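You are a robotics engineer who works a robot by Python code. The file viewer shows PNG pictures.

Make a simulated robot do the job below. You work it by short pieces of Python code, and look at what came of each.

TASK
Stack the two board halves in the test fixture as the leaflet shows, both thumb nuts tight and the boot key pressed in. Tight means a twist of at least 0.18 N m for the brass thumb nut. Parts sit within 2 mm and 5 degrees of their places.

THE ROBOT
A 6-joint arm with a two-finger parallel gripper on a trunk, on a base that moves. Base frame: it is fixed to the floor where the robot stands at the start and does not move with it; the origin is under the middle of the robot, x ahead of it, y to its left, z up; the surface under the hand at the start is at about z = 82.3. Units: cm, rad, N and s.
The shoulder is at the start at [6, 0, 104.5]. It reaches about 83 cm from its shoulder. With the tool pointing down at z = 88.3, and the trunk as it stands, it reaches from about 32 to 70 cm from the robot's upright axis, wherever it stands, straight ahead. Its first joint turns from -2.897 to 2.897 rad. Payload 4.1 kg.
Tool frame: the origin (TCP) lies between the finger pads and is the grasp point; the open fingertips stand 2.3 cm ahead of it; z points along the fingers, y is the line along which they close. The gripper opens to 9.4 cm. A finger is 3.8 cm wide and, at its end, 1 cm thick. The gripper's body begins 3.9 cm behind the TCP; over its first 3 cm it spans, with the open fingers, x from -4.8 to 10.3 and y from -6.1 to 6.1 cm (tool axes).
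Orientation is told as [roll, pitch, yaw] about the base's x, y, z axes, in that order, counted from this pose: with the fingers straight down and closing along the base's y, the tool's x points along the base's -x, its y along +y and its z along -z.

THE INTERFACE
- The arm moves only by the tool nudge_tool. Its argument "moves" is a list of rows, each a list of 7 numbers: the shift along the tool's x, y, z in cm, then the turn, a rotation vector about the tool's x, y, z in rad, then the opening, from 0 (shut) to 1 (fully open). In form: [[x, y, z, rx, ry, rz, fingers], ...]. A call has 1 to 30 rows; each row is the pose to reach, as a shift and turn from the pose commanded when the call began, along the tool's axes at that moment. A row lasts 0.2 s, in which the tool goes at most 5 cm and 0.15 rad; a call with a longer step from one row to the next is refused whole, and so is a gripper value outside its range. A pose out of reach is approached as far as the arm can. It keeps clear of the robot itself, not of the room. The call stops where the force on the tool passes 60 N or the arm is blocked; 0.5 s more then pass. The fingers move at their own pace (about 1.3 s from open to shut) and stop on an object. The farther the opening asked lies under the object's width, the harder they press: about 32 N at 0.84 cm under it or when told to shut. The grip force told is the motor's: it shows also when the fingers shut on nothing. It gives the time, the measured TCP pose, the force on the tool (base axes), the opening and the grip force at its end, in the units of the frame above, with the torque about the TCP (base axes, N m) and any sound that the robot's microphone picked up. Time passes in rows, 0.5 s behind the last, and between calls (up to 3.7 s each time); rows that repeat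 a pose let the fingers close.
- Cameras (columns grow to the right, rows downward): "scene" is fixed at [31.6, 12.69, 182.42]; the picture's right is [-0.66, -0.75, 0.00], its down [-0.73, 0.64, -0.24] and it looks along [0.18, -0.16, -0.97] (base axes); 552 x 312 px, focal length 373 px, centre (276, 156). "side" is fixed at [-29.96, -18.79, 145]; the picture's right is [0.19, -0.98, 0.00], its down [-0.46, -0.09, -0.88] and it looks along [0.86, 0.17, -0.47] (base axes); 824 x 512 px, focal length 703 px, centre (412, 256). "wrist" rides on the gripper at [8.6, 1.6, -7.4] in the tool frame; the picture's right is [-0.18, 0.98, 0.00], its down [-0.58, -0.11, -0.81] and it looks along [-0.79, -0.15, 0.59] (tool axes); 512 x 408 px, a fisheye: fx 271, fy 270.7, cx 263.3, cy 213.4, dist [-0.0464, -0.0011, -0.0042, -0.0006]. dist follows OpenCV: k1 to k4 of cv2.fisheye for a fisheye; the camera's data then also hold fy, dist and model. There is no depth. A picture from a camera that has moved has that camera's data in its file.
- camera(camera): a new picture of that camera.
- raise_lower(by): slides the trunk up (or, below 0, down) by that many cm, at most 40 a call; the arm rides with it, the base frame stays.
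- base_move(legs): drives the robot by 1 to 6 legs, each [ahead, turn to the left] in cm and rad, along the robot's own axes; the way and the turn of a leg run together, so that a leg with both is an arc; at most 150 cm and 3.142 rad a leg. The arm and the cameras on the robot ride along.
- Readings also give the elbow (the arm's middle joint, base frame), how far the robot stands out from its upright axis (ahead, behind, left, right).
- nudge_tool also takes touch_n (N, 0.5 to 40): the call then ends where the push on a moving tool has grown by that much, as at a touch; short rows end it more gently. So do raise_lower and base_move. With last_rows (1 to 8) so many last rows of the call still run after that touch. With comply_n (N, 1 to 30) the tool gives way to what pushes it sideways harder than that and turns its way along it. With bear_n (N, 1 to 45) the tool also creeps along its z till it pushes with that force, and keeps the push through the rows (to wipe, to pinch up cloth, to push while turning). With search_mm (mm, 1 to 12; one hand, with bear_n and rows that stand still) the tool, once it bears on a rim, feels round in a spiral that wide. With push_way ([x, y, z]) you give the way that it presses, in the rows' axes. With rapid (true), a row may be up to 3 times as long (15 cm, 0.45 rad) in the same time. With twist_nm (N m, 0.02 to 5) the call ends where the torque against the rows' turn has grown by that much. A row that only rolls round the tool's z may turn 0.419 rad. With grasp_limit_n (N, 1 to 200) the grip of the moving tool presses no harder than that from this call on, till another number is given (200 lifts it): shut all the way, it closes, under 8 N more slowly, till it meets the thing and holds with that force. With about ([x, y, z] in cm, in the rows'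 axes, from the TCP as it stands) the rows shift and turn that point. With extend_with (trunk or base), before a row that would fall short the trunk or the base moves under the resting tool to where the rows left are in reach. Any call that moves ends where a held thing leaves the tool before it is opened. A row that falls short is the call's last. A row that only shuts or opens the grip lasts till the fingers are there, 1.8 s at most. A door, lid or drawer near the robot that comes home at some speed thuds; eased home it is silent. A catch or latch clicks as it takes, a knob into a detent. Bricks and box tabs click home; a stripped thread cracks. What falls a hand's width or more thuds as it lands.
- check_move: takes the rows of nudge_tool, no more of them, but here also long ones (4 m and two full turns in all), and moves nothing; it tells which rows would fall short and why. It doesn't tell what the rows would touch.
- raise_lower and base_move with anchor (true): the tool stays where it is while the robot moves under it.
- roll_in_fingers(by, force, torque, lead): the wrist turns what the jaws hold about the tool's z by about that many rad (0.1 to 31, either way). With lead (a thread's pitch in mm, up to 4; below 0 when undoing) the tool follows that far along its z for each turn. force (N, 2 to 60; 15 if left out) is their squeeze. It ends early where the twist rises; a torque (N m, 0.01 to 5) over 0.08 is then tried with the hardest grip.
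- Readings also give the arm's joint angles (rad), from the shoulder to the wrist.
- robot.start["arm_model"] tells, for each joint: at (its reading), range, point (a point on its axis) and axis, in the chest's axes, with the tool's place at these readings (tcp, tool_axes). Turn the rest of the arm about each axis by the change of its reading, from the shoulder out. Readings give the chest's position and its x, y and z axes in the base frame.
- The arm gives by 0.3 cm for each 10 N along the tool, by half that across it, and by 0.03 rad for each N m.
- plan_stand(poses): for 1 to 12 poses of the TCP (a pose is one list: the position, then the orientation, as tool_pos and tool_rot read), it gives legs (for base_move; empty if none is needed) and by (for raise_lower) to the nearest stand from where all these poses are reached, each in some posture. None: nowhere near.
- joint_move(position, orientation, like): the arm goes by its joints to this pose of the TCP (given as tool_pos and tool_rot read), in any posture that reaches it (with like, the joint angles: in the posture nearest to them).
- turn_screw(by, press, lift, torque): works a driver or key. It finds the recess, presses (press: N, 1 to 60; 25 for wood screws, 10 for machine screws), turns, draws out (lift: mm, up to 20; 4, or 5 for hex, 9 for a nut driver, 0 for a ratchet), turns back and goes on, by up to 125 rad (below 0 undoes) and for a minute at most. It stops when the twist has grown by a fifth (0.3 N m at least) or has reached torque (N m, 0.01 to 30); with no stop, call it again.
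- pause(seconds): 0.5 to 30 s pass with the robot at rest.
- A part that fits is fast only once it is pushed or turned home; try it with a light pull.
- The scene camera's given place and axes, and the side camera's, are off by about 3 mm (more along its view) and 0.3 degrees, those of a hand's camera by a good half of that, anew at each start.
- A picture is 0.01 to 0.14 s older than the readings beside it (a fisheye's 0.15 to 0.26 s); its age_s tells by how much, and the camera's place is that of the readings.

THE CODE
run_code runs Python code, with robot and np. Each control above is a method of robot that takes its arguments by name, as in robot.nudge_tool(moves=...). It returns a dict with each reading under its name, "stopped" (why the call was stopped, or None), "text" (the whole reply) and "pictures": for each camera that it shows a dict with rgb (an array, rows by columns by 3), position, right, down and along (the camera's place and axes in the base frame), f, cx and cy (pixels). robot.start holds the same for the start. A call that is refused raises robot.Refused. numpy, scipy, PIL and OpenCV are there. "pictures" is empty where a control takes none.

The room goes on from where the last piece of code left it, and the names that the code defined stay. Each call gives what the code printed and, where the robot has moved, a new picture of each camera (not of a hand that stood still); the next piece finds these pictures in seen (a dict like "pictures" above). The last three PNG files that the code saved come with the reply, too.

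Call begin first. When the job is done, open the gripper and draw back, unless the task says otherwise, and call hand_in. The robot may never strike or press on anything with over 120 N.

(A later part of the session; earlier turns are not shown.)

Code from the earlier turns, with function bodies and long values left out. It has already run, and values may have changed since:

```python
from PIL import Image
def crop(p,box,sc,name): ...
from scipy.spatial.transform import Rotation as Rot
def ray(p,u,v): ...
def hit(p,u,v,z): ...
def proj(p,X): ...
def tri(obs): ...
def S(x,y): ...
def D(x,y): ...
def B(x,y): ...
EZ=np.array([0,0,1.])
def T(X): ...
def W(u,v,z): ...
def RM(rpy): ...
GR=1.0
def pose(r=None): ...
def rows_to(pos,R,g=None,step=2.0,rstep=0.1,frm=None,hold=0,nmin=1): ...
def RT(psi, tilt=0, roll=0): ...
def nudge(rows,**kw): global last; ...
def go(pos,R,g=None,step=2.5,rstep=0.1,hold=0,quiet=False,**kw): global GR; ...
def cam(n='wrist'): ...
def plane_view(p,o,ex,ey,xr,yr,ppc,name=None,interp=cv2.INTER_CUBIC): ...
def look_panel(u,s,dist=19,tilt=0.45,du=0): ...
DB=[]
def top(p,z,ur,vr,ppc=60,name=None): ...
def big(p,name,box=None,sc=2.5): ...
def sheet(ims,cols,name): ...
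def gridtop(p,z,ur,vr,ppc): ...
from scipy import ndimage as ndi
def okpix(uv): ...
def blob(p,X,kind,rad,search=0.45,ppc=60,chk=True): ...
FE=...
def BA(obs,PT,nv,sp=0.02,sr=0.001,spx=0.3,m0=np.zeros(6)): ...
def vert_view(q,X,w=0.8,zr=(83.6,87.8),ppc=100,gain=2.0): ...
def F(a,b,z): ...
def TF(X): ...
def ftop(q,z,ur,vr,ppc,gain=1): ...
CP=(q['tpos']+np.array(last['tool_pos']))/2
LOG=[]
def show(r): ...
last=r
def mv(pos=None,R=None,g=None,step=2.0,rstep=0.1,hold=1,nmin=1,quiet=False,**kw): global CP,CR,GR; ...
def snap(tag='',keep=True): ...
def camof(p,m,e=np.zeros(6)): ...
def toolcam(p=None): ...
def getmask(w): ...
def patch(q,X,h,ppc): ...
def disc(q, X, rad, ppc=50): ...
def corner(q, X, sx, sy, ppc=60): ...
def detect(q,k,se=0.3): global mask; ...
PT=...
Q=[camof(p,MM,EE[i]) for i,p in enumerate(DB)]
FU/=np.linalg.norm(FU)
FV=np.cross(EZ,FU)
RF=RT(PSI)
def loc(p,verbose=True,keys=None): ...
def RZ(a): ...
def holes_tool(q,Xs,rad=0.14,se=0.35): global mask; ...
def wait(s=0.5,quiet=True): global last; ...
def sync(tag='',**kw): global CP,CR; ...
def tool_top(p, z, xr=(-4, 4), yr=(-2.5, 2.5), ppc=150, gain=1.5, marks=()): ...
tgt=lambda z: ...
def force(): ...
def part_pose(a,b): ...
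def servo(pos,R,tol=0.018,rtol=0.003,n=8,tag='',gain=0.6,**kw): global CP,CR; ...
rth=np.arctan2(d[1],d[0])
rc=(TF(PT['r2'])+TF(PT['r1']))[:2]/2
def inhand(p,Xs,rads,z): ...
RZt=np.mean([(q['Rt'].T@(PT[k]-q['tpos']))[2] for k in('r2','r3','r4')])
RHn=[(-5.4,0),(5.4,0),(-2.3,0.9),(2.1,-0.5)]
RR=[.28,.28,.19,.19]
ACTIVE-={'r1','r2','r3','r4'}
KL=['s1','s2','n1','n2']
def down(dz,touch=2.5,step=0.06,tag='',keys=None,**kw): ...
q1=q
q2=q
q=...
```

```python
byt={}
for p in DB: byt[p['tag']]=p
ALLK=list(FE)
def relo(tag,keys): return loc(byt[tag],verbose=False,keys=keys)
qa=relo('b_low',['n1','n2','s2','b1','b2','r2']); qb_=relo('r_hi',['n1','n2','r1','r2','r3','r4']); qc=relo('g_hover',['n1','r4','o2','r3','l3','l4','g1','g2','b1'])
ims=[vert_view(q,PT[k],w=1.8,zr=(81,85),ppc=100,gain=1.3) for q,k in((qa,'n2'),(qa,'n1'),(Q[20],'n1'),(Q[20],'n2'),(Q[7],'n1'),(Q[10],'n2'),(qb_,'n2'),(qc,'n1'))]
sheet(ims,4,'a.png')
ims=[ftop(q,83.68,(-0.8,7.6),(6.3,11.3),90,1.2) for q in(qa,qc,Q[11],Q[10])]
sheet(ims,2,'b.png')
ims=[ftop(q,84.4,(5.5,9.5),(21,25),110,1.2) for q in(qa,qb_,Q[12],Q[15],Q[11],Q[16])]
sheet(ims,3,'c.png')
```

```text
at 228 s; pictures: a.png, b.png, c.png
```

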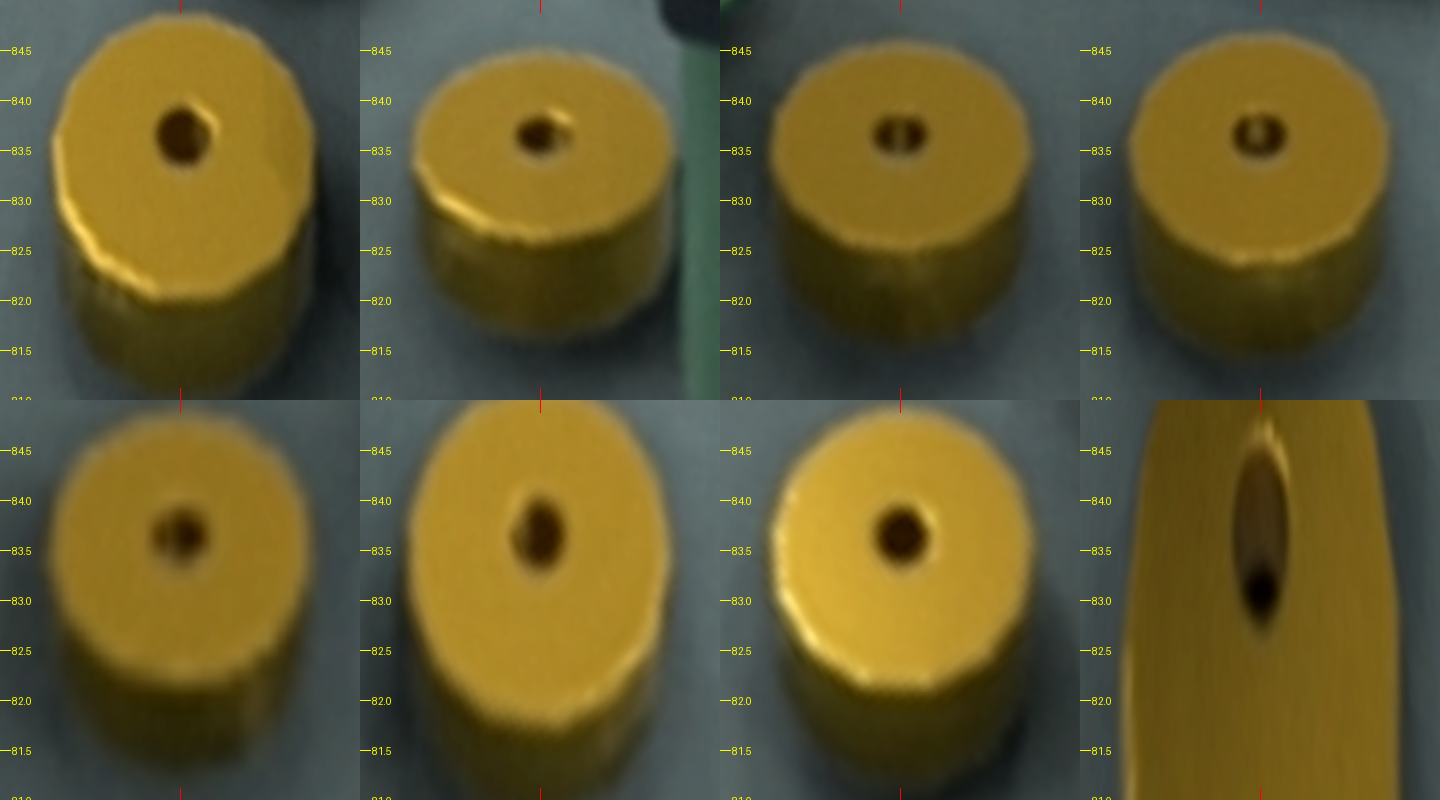

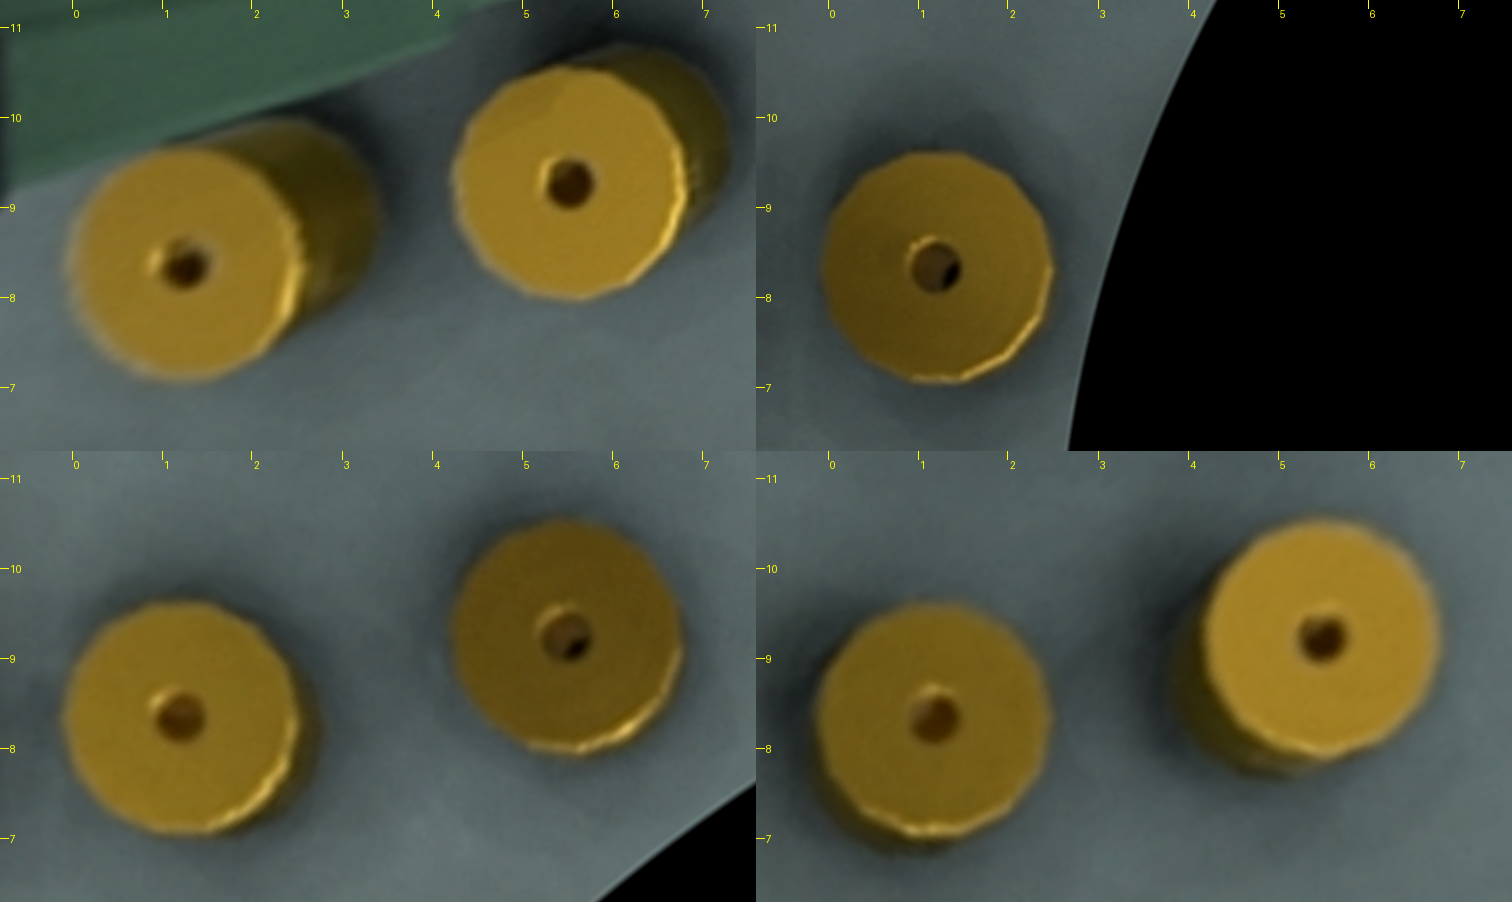

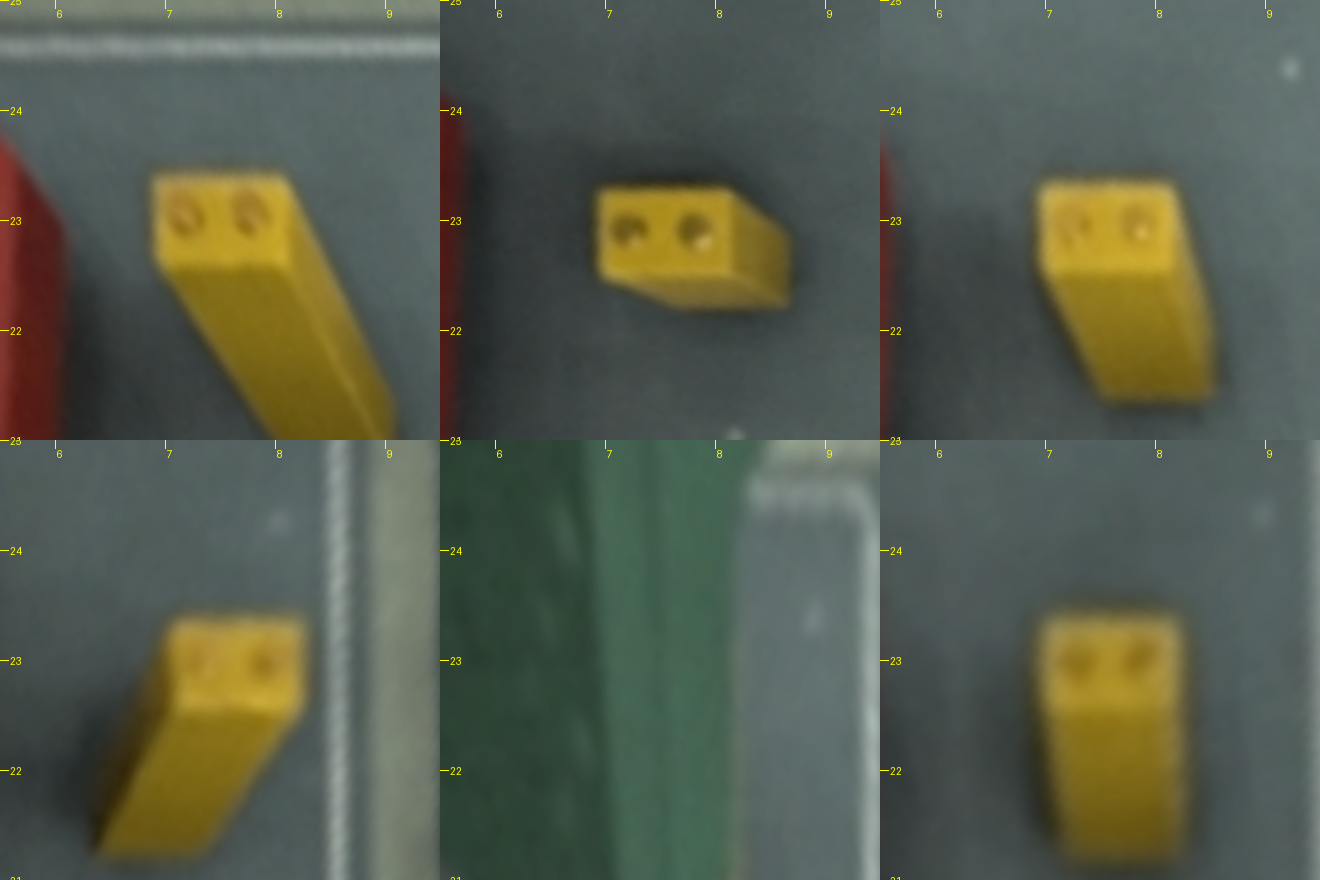

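```python
PT['r3']=F(-2.386,-0.877,86.054); PT['r4']=F(2.036,0.528,86.06); FE['r3']=(None,'dark',.19); FE['r4']=(None,'dark',.19)
n2=TF(PT['n2']); n1=TF(PT['n1'])
mv(F(4,7,91),RF,g=3.7/9.4,quiet=True,rstep=0.12)
mv(F(n2[0],n2[1],87),RF,quiet=True); q=sync('n2_hover',keys=['s1','s2','n1','n2','r4'])
mv(F(n2[0],n2[1]+0.025,85.05),RF,step=0.3,touch_n=4); q=sync('n2_low',keys=['s1','s2','n1','n2','r4']); big(q,'a.png')
print((q['Rt'].T@(PT['n2']-q['tpos'])).round(3))
```

```text
loc [ 5.574  9.267 87.034] rot [-0.0006 -0.0007 -0.0032] sd [0.01  0.016 0.016] res {'s1': 0.37, 's2': 0.18, 'n1': 0.66, 'n2': 0.28, 'r4': 0.15}
t 234.5 F-frame [ 5.42  9.31 85.1 ] rot [0.0, 0.001, 0.799] F [0.1, 0.7, 0.0] M [-0.01, 0.04, 0.03] w 3.74 gf 0.1 []
 loc [ 5.408  9.257 85.04 ] rot [-0.0004 -0.0001  0.0057] sd [0.01  0.012 0.012] res {'s1': 0.34, 's2': 0.31, 'n1': 0.14, 'n2': 0.29, 'r4': 0.3}
[0.102 0.038 1.394]
at 235 s; pictures: scene, wrist, side, a.png
```

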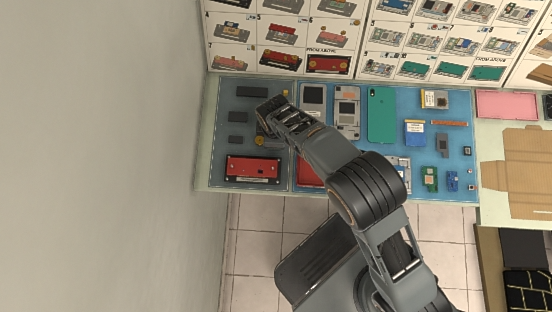

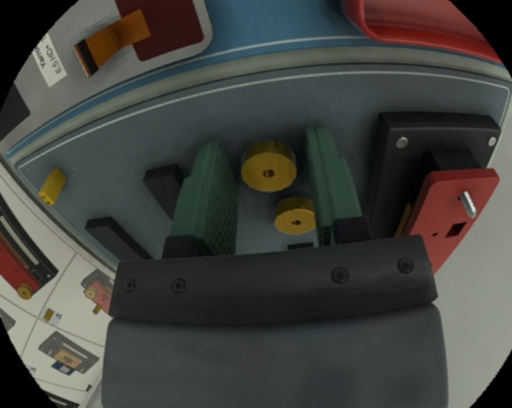

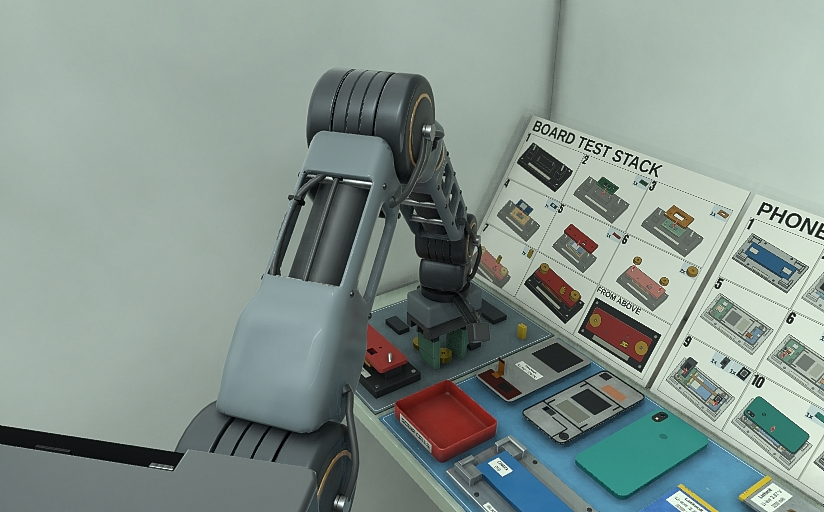

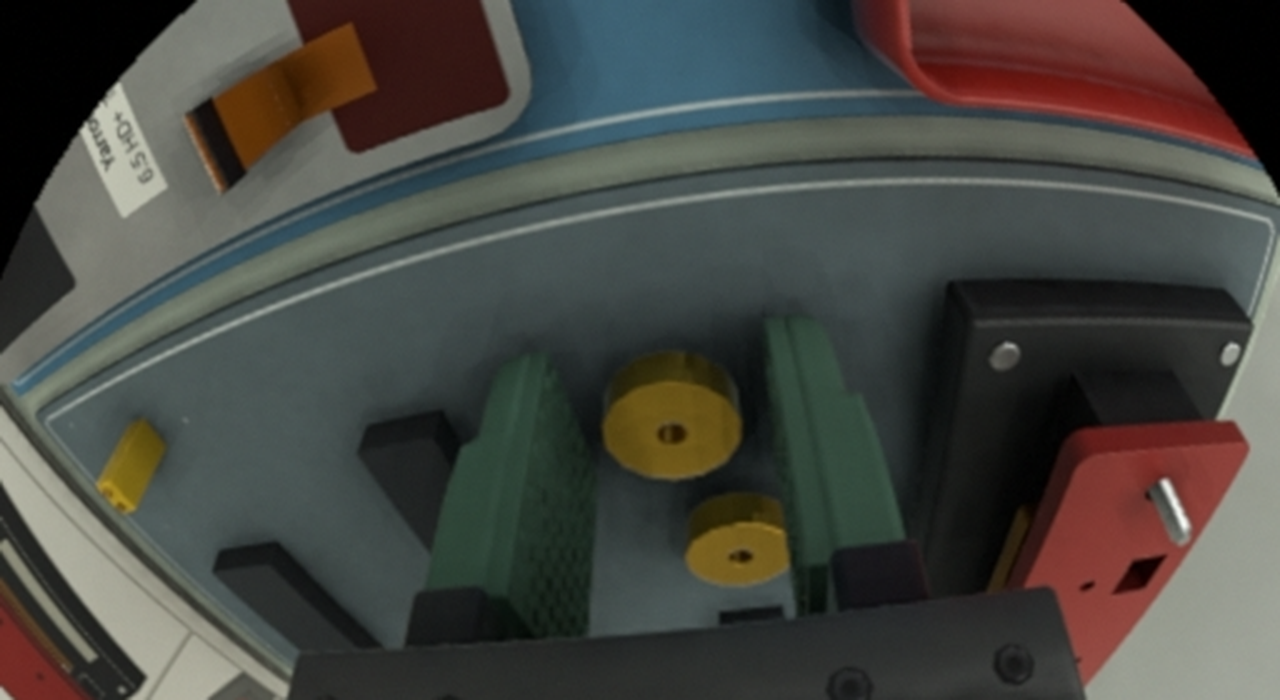

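```python
KN=['s1','s2','n1','n2','r4']
mv(CP+0.08*FU,quiet=True); q=sync('',keys=KN); print((q['Rt'].T@(PT['n2']-q['tpos'])).round(3))
mv(g=0,hold=3,grasp_limit_n=20)
ACTIVE-={'n2'}
q=sync('n2_grip',keys=['s1','s2','n1','r4']); NZ=(q['Rt'].T@(PT['n2']-q['tpos']))[2]; print(NZ,inhand(q,[(0,0)],[.27],NZ))
mv(CP+[0,0,1.0],step=0.2,quiet=True); print(force(),last['grip_width'])
p=snap('n2_lift'); print(inhand(p,[(0,0)],[.27],NZ))
Image.fromarray(tool_top(p,NZ,xr=(-2.5,3),yr=(-2,2),ppc=180,marks=[(0,0,.3),(0,0,1.3)])).save('b.png')
```

```text
loc [ 5.504  9.262 85.037] rot [-0.0007 -0.0007  0.006 ] sd [0.011 0.012 0.012] res {'s1': 0.49, 's2': 0.53, 'n1': 0.06, 'n2': 0.16, 'r4': 0.16}
[0.006 0.042 1.391]
t 237.8 F-frame [ 5.62  9.28 85.03] rot [0.0, 0.001, 0.799] F [0.2, -0.3, 0.1] M [0.02, 0.0, 0.0] w 2.34 gf 18.1 ['mean force: [0.1, 0.08, 0.06]']
 loc [ 5.477  9.249 85.022] rot [-0.0003 -0.0009  0.0064] sd [0.01  0.027 0.02 ] res {'s1': 0.59, 's2': 0.29, 'r4': 0.14}
1.376881854050774 [[0.007 0.034]]
[-0.11 -0.1  -0.39] 2.34
[[0.008 0.035]]
at 240 s; pictures: scene, wrist, side, b.png
```

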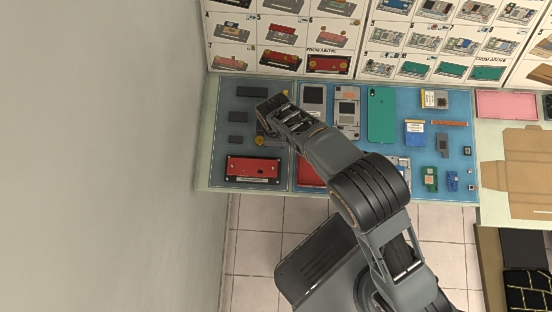

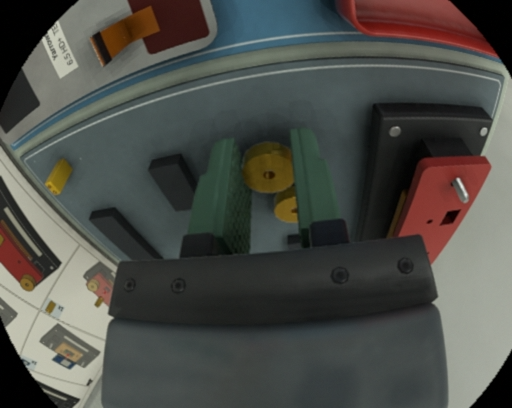

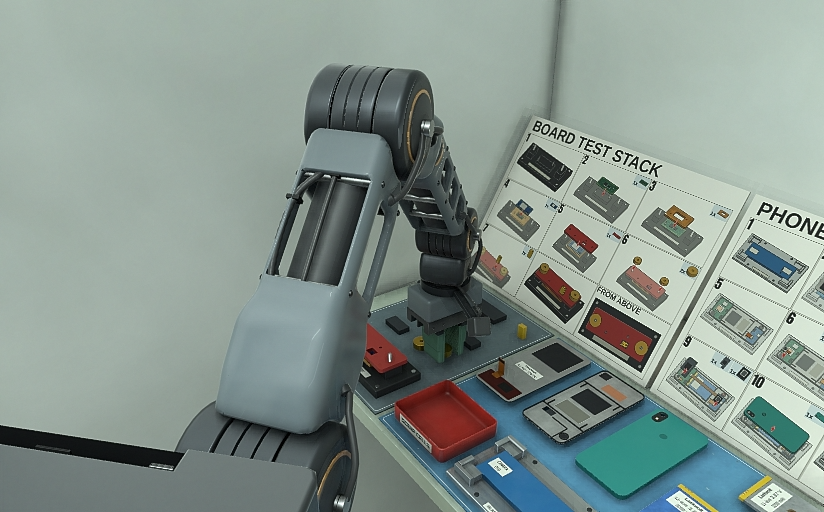

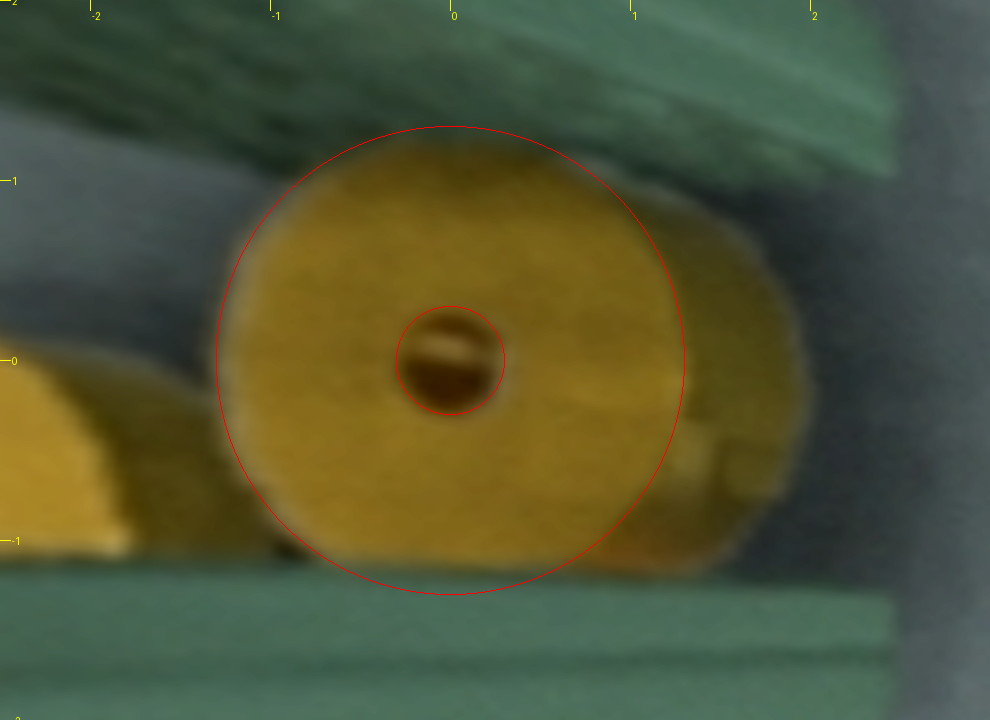

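```python
mv(CP+[0,0,5.2],quiet=True)
mv(F(5.42,0.045,91.2),RF,quiet=True)
KR=['s1','s2','n1','l1','l2']
mv(F(5.41,0.045,90.6),RF,quiet=True); q=sync('n2_over',keys=KR)
q=servo(F(5.41,0.045,90.1),RF,tag='n2_al',rtol=0.02,tol=0.03,keys=KR,n=5); loc(DB[-1],keys=KR); big(q,'a.png')
```

```text
loc [ 5.542  0.057 90.621] rot [ 0.0016  0.0084 -0.0032] sd [0.013 0.012 0.021] res {'s1': 0.15, 's2': 0.1, 'n1': 0.08, 'l1': 0.37, 'l2': 0.17}
 err [-0.051  0.004 -0.047] [-0.0011 -0.0009 -0.0039] [0.25, -0.17, -0.31]
 err [-0.054  0.008 -0.045] [-0.0012 -0.0008 -0.0039] [-0.22, -0.11, -0.52]
 err [-0.053  0.008 -0.045] [-0.0012 -0.0009 -0.0039] [-0.36, 0.12, -0.4]
 err [-0.053  0.006 -0.046] [-0.0012 -0.0009 -0.0038] [0.24, -0.32, -0.34]
 err [ 0.072 -0.101 -0.043] [-0.0006 -0.0008 -0.0038] [0.34, 0.1, -0.58]
 loc [ 5.482 -0.056 90.057] rot [ 0.001   0.0001 -0.0038] sd [0.016 0.012 0.025] res {'s1': 0.17, 's2': 0.1, 'n1': 0.13}
at 249 s; pictures: scene, wrist, side, a.png
```

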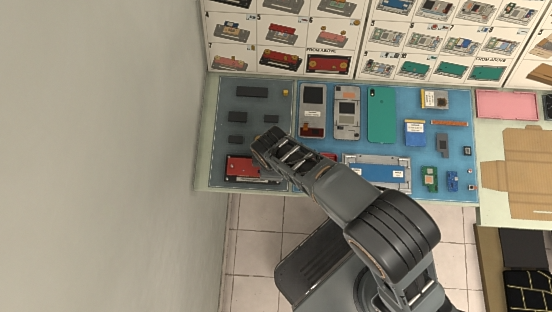

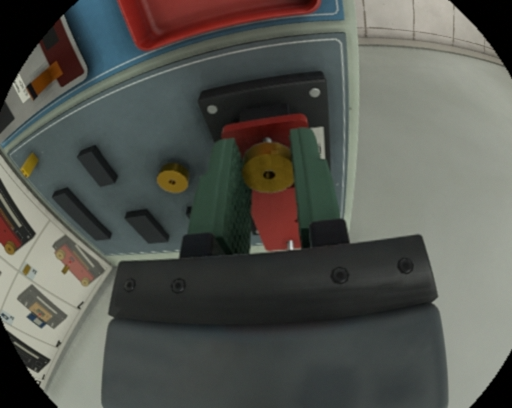

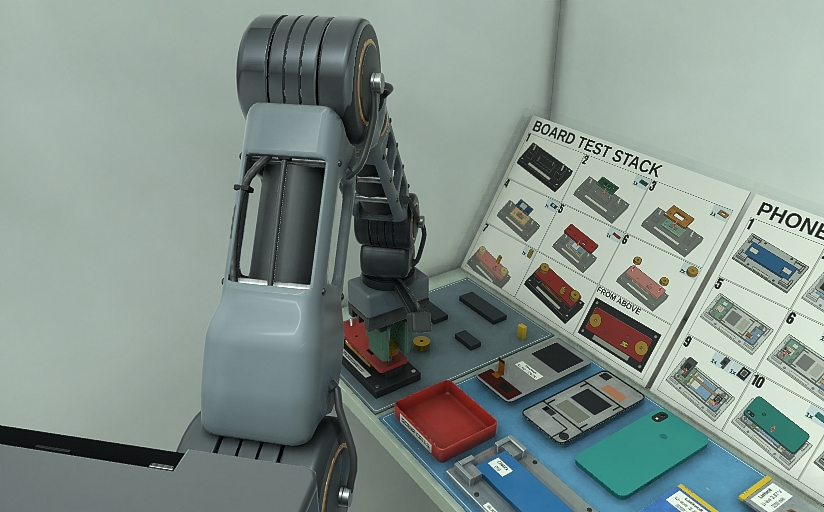

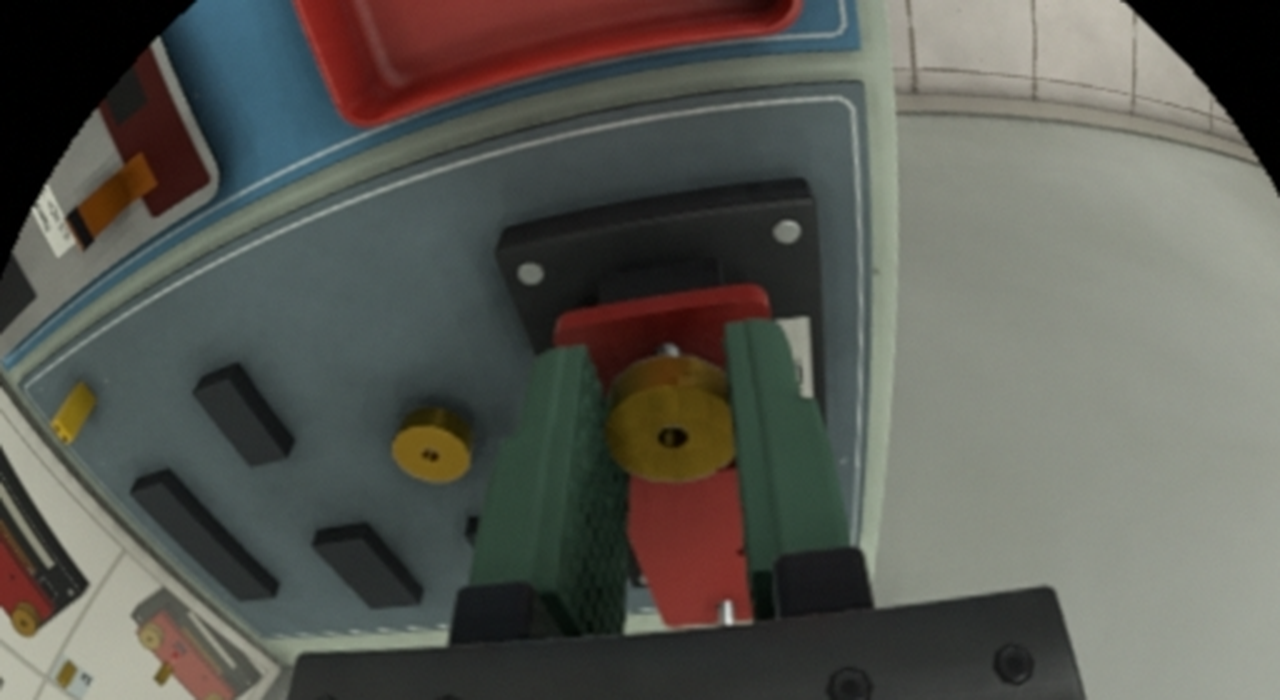

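```python
KR=['s1','s2','n1']
def trim(pos,keys,tol=0.035,n=8,gain=0.6):
    global CP
    for i in range(n):
        wait(0.5); q=loc(snap('',False),verbose=False,keys=keys); d=q['tpos']-pos; print(' err',(TF(q['tpos'])-TF(pos)).round(3))
        if np.hypot(*d[:2])<tol or i==n-1: break
        d[2]=0; mv(CP-gain*d,quiet=True)
    return q
q=trim(F(5.41,0.045,90.1),KR)
```

```text
err [ 0.069 -0.1   -0.042]
 err [ 0.056 -0.006 -0.065]
 err [ 0.055 -0.008 -0.067]
 err [-0.058 -0.001 -0.091]
 err [-0.057 -0.    -0.091]
 err [ 0.049 -0.008 -0.014]
 err [-0.029 -0.006 -0.048]
at 256 s; pictures: scene, wrist, side
```

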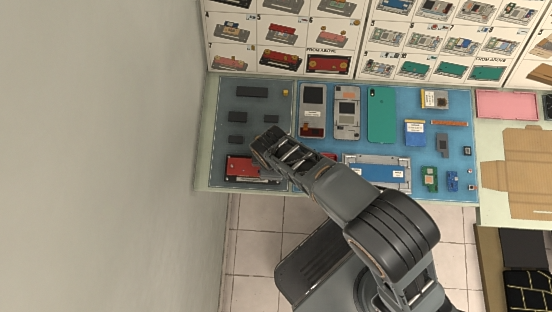

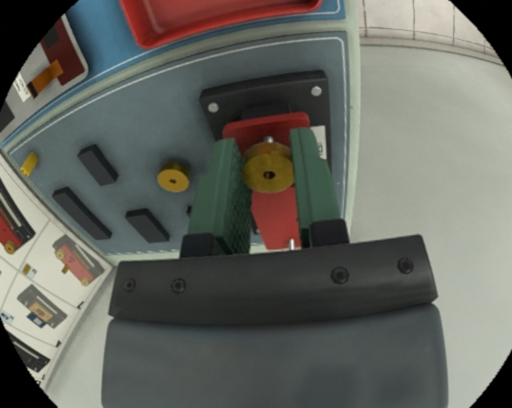

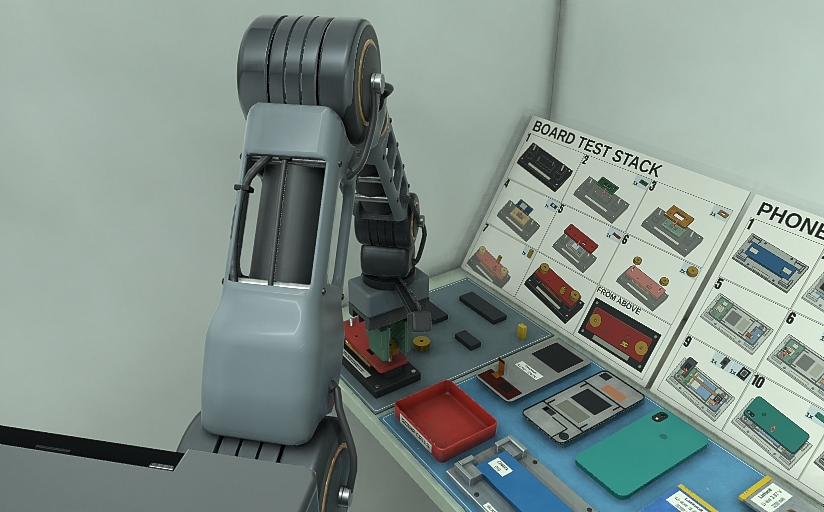

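```python
CP=q['tpos'].copy(); CR=q['Rt'].copy()
q=down(1.4,touch=2.5,step=0.05,keys=KR); big(q,'a.png',(190,60,350,220),5); print(inhand(q,[(0,0)],[.27],NZ))
```

```text
stop: stopped in row 21: the force o F [0.24 0.33 0.36] M [0.02, 0.04, 0.0] w 2.34 []
 loc [ 5.425  0.036 89.095] rot [ 0.0002 -0.0004 -0.0027] sd [0.015 0.011 0.02 ] res {'s1': 0.17, 's2': 0.27, 'n1': 0.04}
[[0.045 0.02 ]]
at 261 s; pictures: scene, wrist, side, a.png
```

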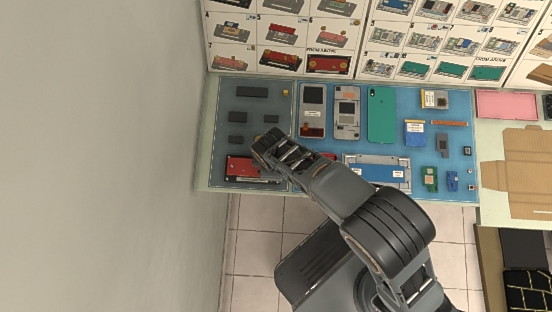

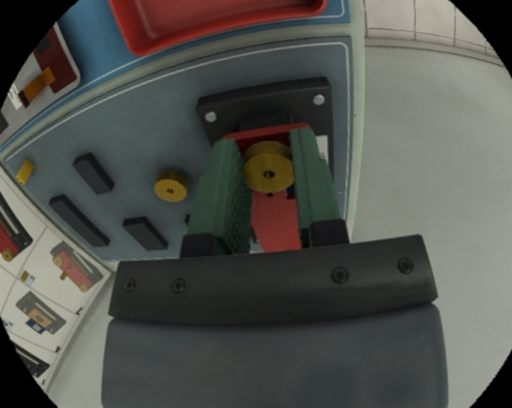

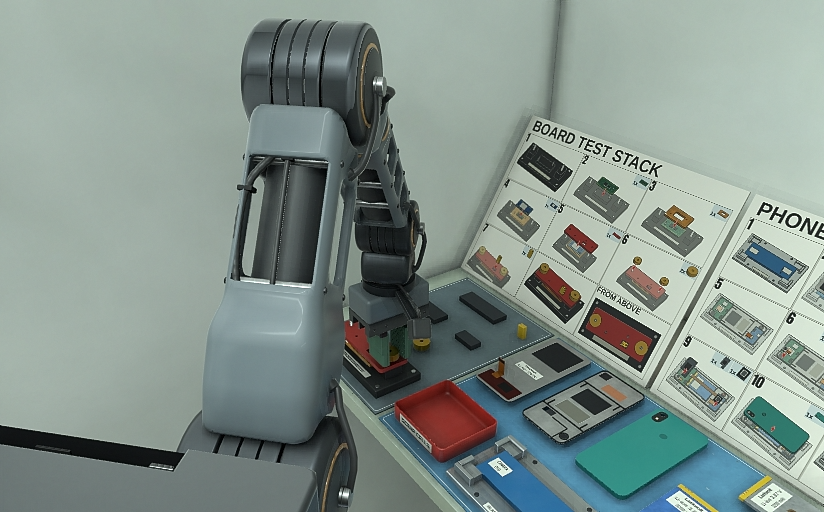

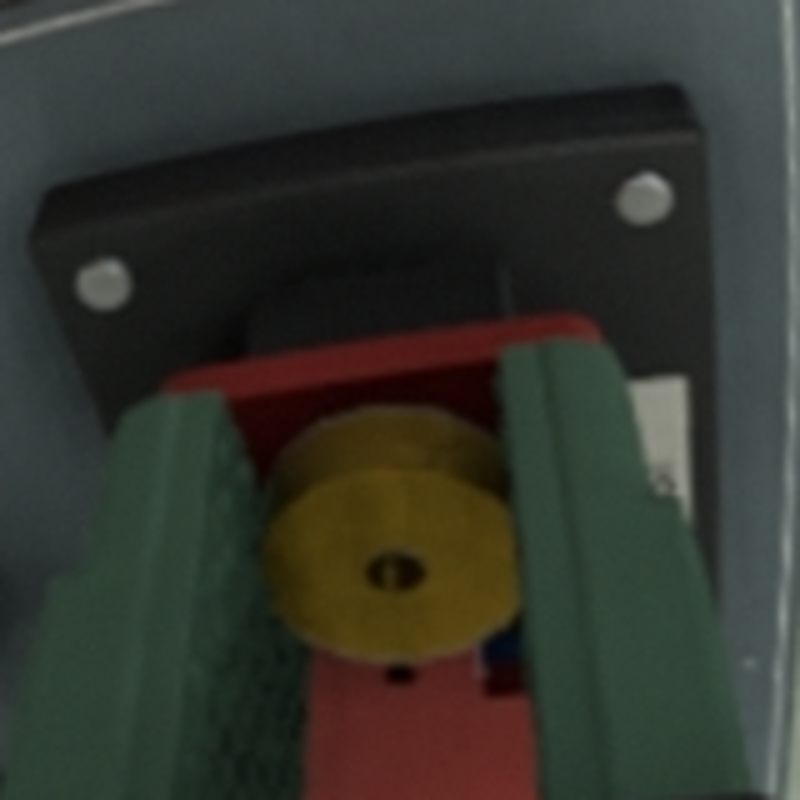

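```python
def twist(a,step=0.2,dz=0,g=None,hold=1,**kw):
    global CP,CR,GR
    if g is not None: GR=g
    n=int(np.ceil(abs(a)/step)); rows=[[0,0,dz*(i+1)/n,0,0,a*(i+1)/n,GR] for i in range(n)]; rows+= [rows[-1]]*hold
    r=nudge(rows,**kw); show(r)
    if r['stopped'] or 'bear_n' in kw: CP,CR=pose(r)
    else: CP=CP+CR[:,2]*dz; CR=CR@Rot.from_euler('z',a).as_matrix()
    return r
r=twist(2.0,step=0.15,bear_n=3,twist_nm=0.1)
print(r['text'])
print(force(),last['ft_torque'])
q=loc(snap('n2_t1'),keys=['s1','s2','s4','n1','l1','l2','l3','l4','r3']); big(q,'a.png')
```

```text
t 264.4 F-frame [ 5.53  0.19 89.07] rot [0.001, 0.001, -1.208] F [-0.2, -0.5, 2.2] M [0.04, 0.03, 0.01] w 2.34 gf 18.8 []
time: 264.4
tool_pos: [47.4, -0.1, 89.07]
tool_rot: [0.001, 0.001, -1.208]
wrist_force: [-0.2, -0.5, 2.2]
ft_torque: [0.04, 0.03, 0.01]
grip_width: 2.34
gripper_force: 18.8
joint angles: [-0.002, 0.469, 0.0, 1.991, 0.002, 0.681, 1.208]
elbow: [23.43, 0.15, 130.65]
joints allow a turn about the tool's z of: [1.745, -4.189]
trunk travel left (down, up): [-47.5, 11.5]
robot x, y, heading: [-0.16, 0.01, 0.001]
stands out: [52.8, 26.4, 27.1, 26.8]
chest position: [-0.08, -0.1, 104.35]
chest axes: [[1.0, 0.0, 0.0002], [0.0, 1.0, 0.0], [-0.0002, 0.0, 1.0]]
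[0.18 0.03 2.7 ] [0.02, 0.03, 0.01]
 loc [ 5.416 -0.018 89.078] rot [-0.0016 -0.     -2.0034] sd [0.007 0.008 0.012] res {'s1': 0.09, 'n1': 0.18, 'l1': 0.11, 'l2': 0.22, 'l3': 0.15, 'r3': 0.07}
at 265 s; pictures: scene, wrist, side, a.png
```

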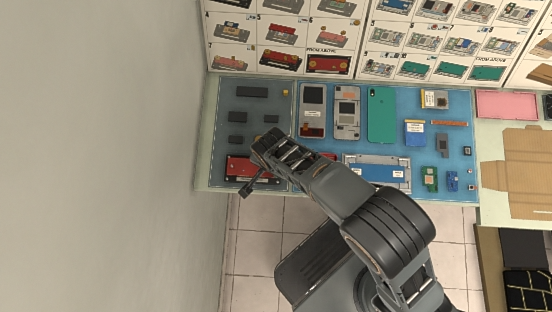

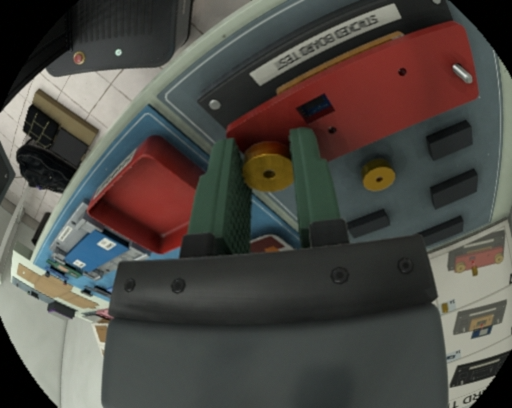

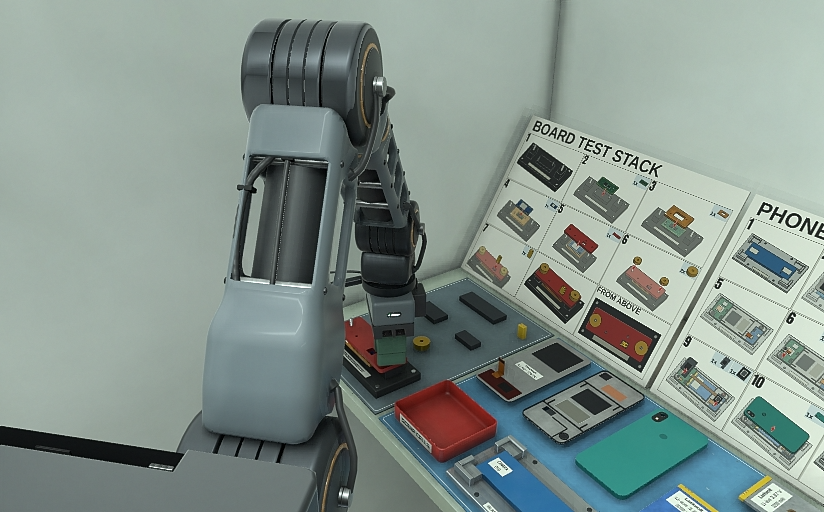

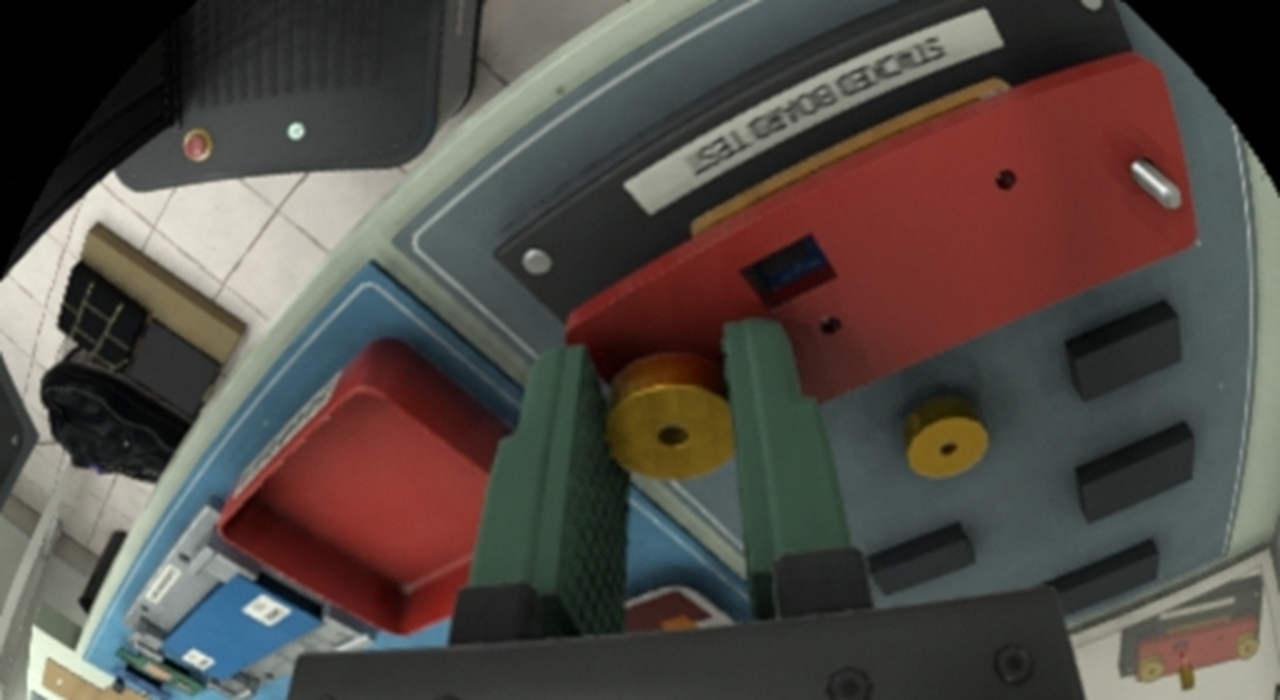

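```python
CP=q['tpos'].copy(); CR=q['Rt'].copy()
mv(CP+[0,0,0.08],quiet=True)
mv(g=3.4/9.4,hold=1,quiet=True)
twist(-2.0,step=0.3)
q=sync('n2_open',keys=KR)
def nut_top(q,u,z0):
    # height of the nut's top, from its outline about the stud's axis
    best=None
    for z in np.arange(z0-0.5,z0+0.5,0.01):
        a=np.linspace(0,2*np.pi,48,endpoint=False); d=q['position']-F(u,0.015,z); a0=np.arctan2(d@FV,d@FU)+np.pi; a=a0+np.linspace(-0.9,0.9,25)
        im=np.asarray(q['rgb']).astype(float); g=im[...,1]-im[...,2]+0.3*(im[...,0]-im[...,2])
        v=[]
        for r_ in(1.22,1.36):
            uv=proj(q,F(u,0.015,z)+r_*(np.cos(a)[:,None]*FU+np.sin(a)[:,None]*FV)); v.append(ndi.map_coordinates(g,[uv[:,1],uv[:,0]],order=1).mean())
        if best is None or v[0]-v[1]>best[0]: best=(v[0]-v[1],z)
    return round(best[1],3)
print('top',nut_top(q,5.41,87.6)); big(q,'a.png',(190,60,350,220),5)
r=robot.roll_in_fingers(by=6.28,force=15,torque=0.06,lead=0.8); last=r; print(r['text'])
wait(); q=loc(snap('n2_r1'),keys=['s1','s2','n1']); print('top',nut_top(q,5.41,87.6)); big(q,'b.png',(190,60,350,220),5)
```

```text
t 268.7 F-frame [ 5.36  0.14 89.12] rot [-0.005, 0.003, 0.792] F [-0.4, -0.4, -0.3] M [0.0, 0.01, 0.0] w 3.44 gf 0.0 []
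 loc [ 5.309  0.062 89.075] rot [ 0.0035 -0.0046 -0.0011] sd [0.014 0.011 0.02 ] res {'s1': 0.12, 's2': 0.14, 'n1': 0.07}
top 87.59
time: 287.6
tool_pos: [47.47, 0.14, 89.04]
tool_rot: [-0.005, -0.007, -2.347]
wrist_force: [0.0, -0.1, 0.3]
mean force: [-0.11, 0.1, 0.17]
ft_torque: [0.01, -0.03, -0.03]
grip_width: 3.92
gripper_force: 0.1
joint angles: [-0.003, 0.475, 0.0, 1.986, -0.005, 0.688, 2.354]
elbow: [23.72, 0.18, 130.73]
trunk travel left (down, up): [-47.5, 11.5]
robot x, y, heading: [-0.16, 0.01, 0.001]
stands out: [57.6, 26.4, 27.1, 26.8]
chest position: [-0.07, -0.1, 104.35]
chest axes: [[1.0, 0.0, 0.0], [0.0, 1.0, -0.0001], [0.0, 0.0001, 1.0]]
fingers rolled: 6.283
strokes: 3
 loc [ 5.43  -0.019 89.048] rot [ 0.0116 -0.0083 -3.1392] sd [0.014 0.035 0.052] res {'n1': 0.04}
top 87.62
at 288 s; pictures: scene, wrist, side, a.png, b.png
```

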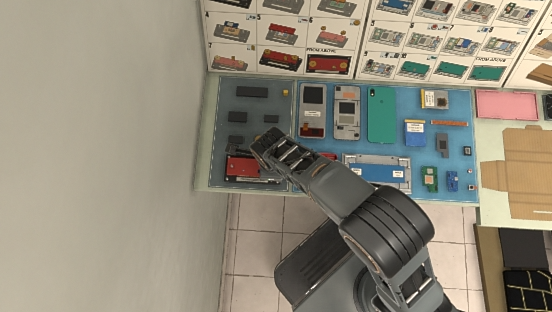

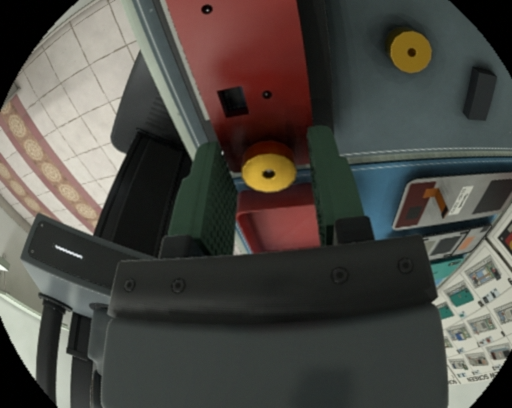

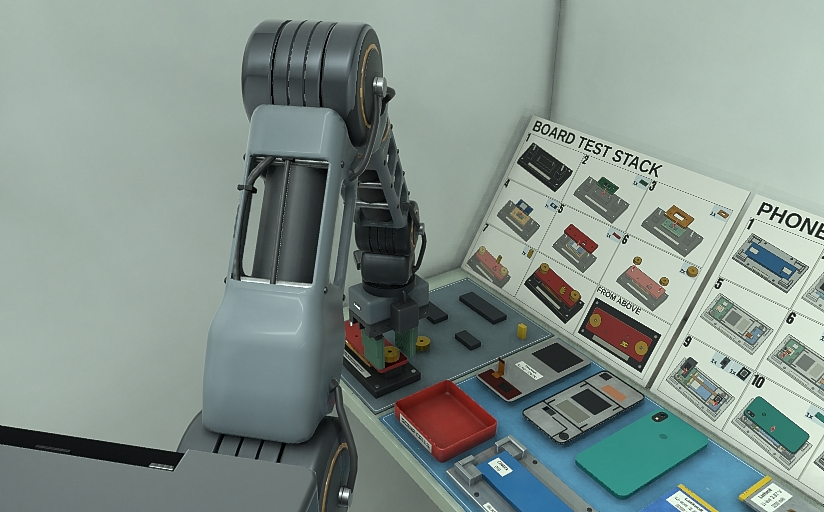

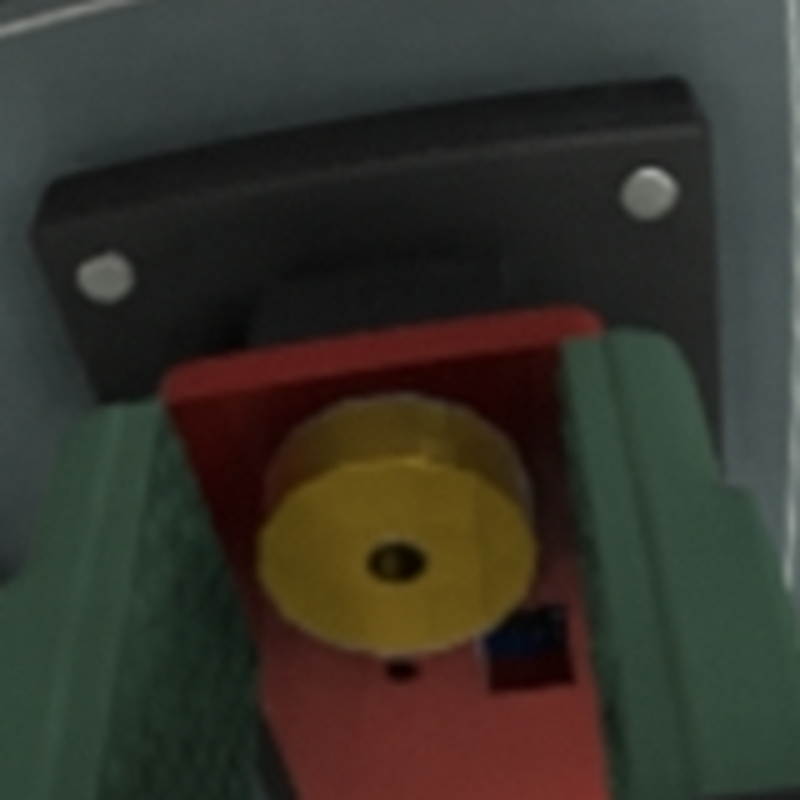

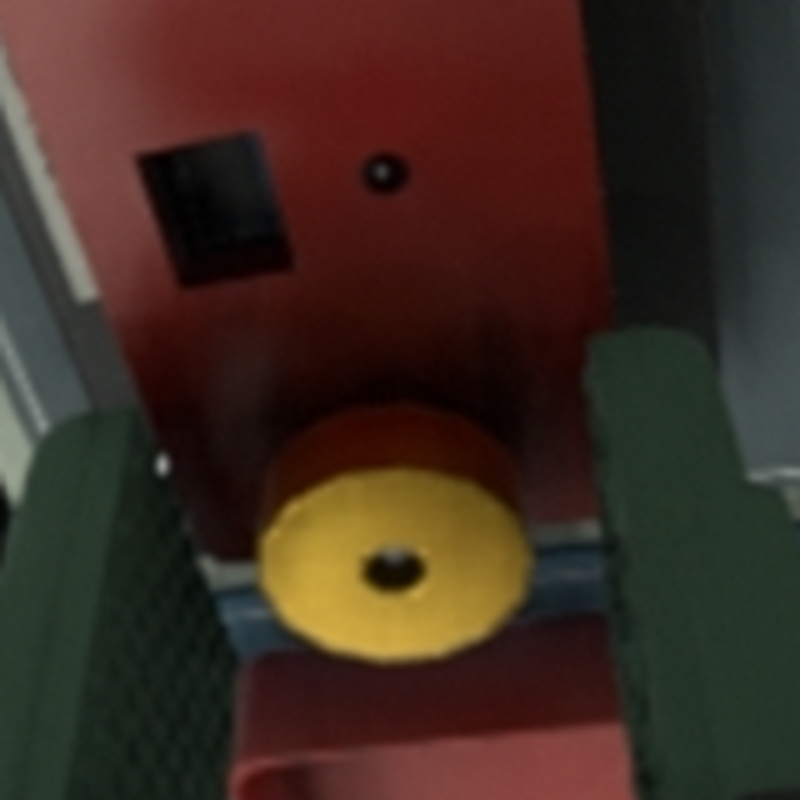

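```python
CP=q['tpos'].copy(); CR=q['Rt'].copy(); GR=3.9/9.4
twist(-np.pi,step=0.3)
q=sync('',keys=KR)
mv(F(5.41,0.04,88.98),RF,g=3.5/9.4,quiet=True); q=sync('',keys=KR); print('top',nut_top(q,5.41,87.6))
def yawrel(): # psi relative to RF
    return Rot.from_matrix(CR@RF.T).as_rotvec()[2]
def stroke(a0=1.35,a=2.9,tw=0.08,grip=15,lead=0.08,step=0.2,wopen=3.5):
    global CP,CR,GR
    back=a0-yawrel()
    if abs(back)>0.01:
        n=int(np.ceil(abs(back)/0.35)); rows=[[0,0,0,0,0,-back*(i+1)/n,wopen/9.4] for i in range(n)]
        r=nudge(rows); assert not r['stopped'],r['text']; CR=CR@Rot.from_euler('z',-back).as_matrix()
    r=nudge([[0,0,0,0,0,0,0]]*2,grasp_limit_n=grip); w=r['grip_width']; m0=r['ft_torque']
    n=int(np.ceil(a/step)); dz=lead*a/6.283
    rows=[[0,0,dz*(i+1)/n,0,0,a*(i+1)/n,0] for i in range(n)]
    r=nudge(rows,twist_nm=tw)
    Rm=RM(r['tool_rot']); 
    if r['stopped']:
        done=(Rot.from_matrix(CR.T@Rm).as_rotvec()[2]); done=done if done>-0.2 else done+6.283
    else: done=a
    CP=CP+CR[:,2]*dz*done/a; CR=CR@Rot.from_euler('z',done).as_matrix()
    w_=wait(0.5)
    print('turned %.2f'%done,'w',w,'gf',r['gripper_force'],'z',r['tool_pos'][2],'F',np.round(np.array(w_['mean force'])@np.stack([FU,FV,EZ],1),1),'M',m0[2],r['ft_torque'],w_['ft_torque'],r['stopped'],[l for l in r['text'].split('\n') if 'sound' in l or 'hear' in l])
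    r2=nudge([[0,0,0,0,0,0,wopen/9.4]]*2); GR=wopen/9.4
    return r
for i in range(3):
    r=stroke()
    if r['stopped']: break
twist(yawrel(),step=0.3); wait(); q=loc(snap('n2_r2'),keys=KR); print('top',nut_top(q,5.41,87.5)); big(q,'b.png',(190,60,350,220),5)
```

```text
t 290.7 F-frame [ 5.33  0.06 89.04] rot [0.001, 0.005, 0.797] F [-0.2, 0.3, 0.1] M [-0.01, -0.02, 0.02] w 3.92 gf 0.1 []
 loc [ 5.445  0.037 88.973] rot [ 0.0008 -0.0027  0.0013] sd [0.016 0.013 0.027] res {'s1': 0.17, 's2': 0.14}
 loc [ 5.429  0.036 88.99 ] rot [ 0.0005 -0.0031  0.0015] sd [0.014 0.012 0.022] res {'s1': 0.16, 's2': 0.22, 'n1': 0.11}
top 87.52
turned 2.90 w 2.46 gf 15.8 z 89.01 F [ 0.9 -0.1 -2.8] M 0.0 [0.03, -0.02, -0.04] [0.06, 0.01, 0.0] None []
turned 2.90 w 2.33 gf 15.6 z 89.04 F [0.4 0.4 0.4] M -0.03 [0.05, -0.04, 0.02] [0.03, -0.04, 0.01] None []
turned 2.90 w 2.49 gf 15.5 z 89.01 F [0.3 0.3 0.4] M -0.01 [0.05, 0.01, 0.01] [-0.01, -0.01, -0.03] None []
t 320.0 F-frame [ 5.4  -0.08 88.86] rot [0.001, -0.003, 0.798] F [0.3, 0.1, -0.4] M [0.0, 0.02, -0.01] w 3.47 gf 0.2 []
 loc [ 5.411  0.02  88.868] rot [-0.0012  0.0015  0.0039] sd [0.014 0.011 0.02 ] res {'s1': 0.07, 's2': 0.1, 'n1': 0.11}
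top 87.4
at 320 s; pictures: scene, wrist, side, b.png
```

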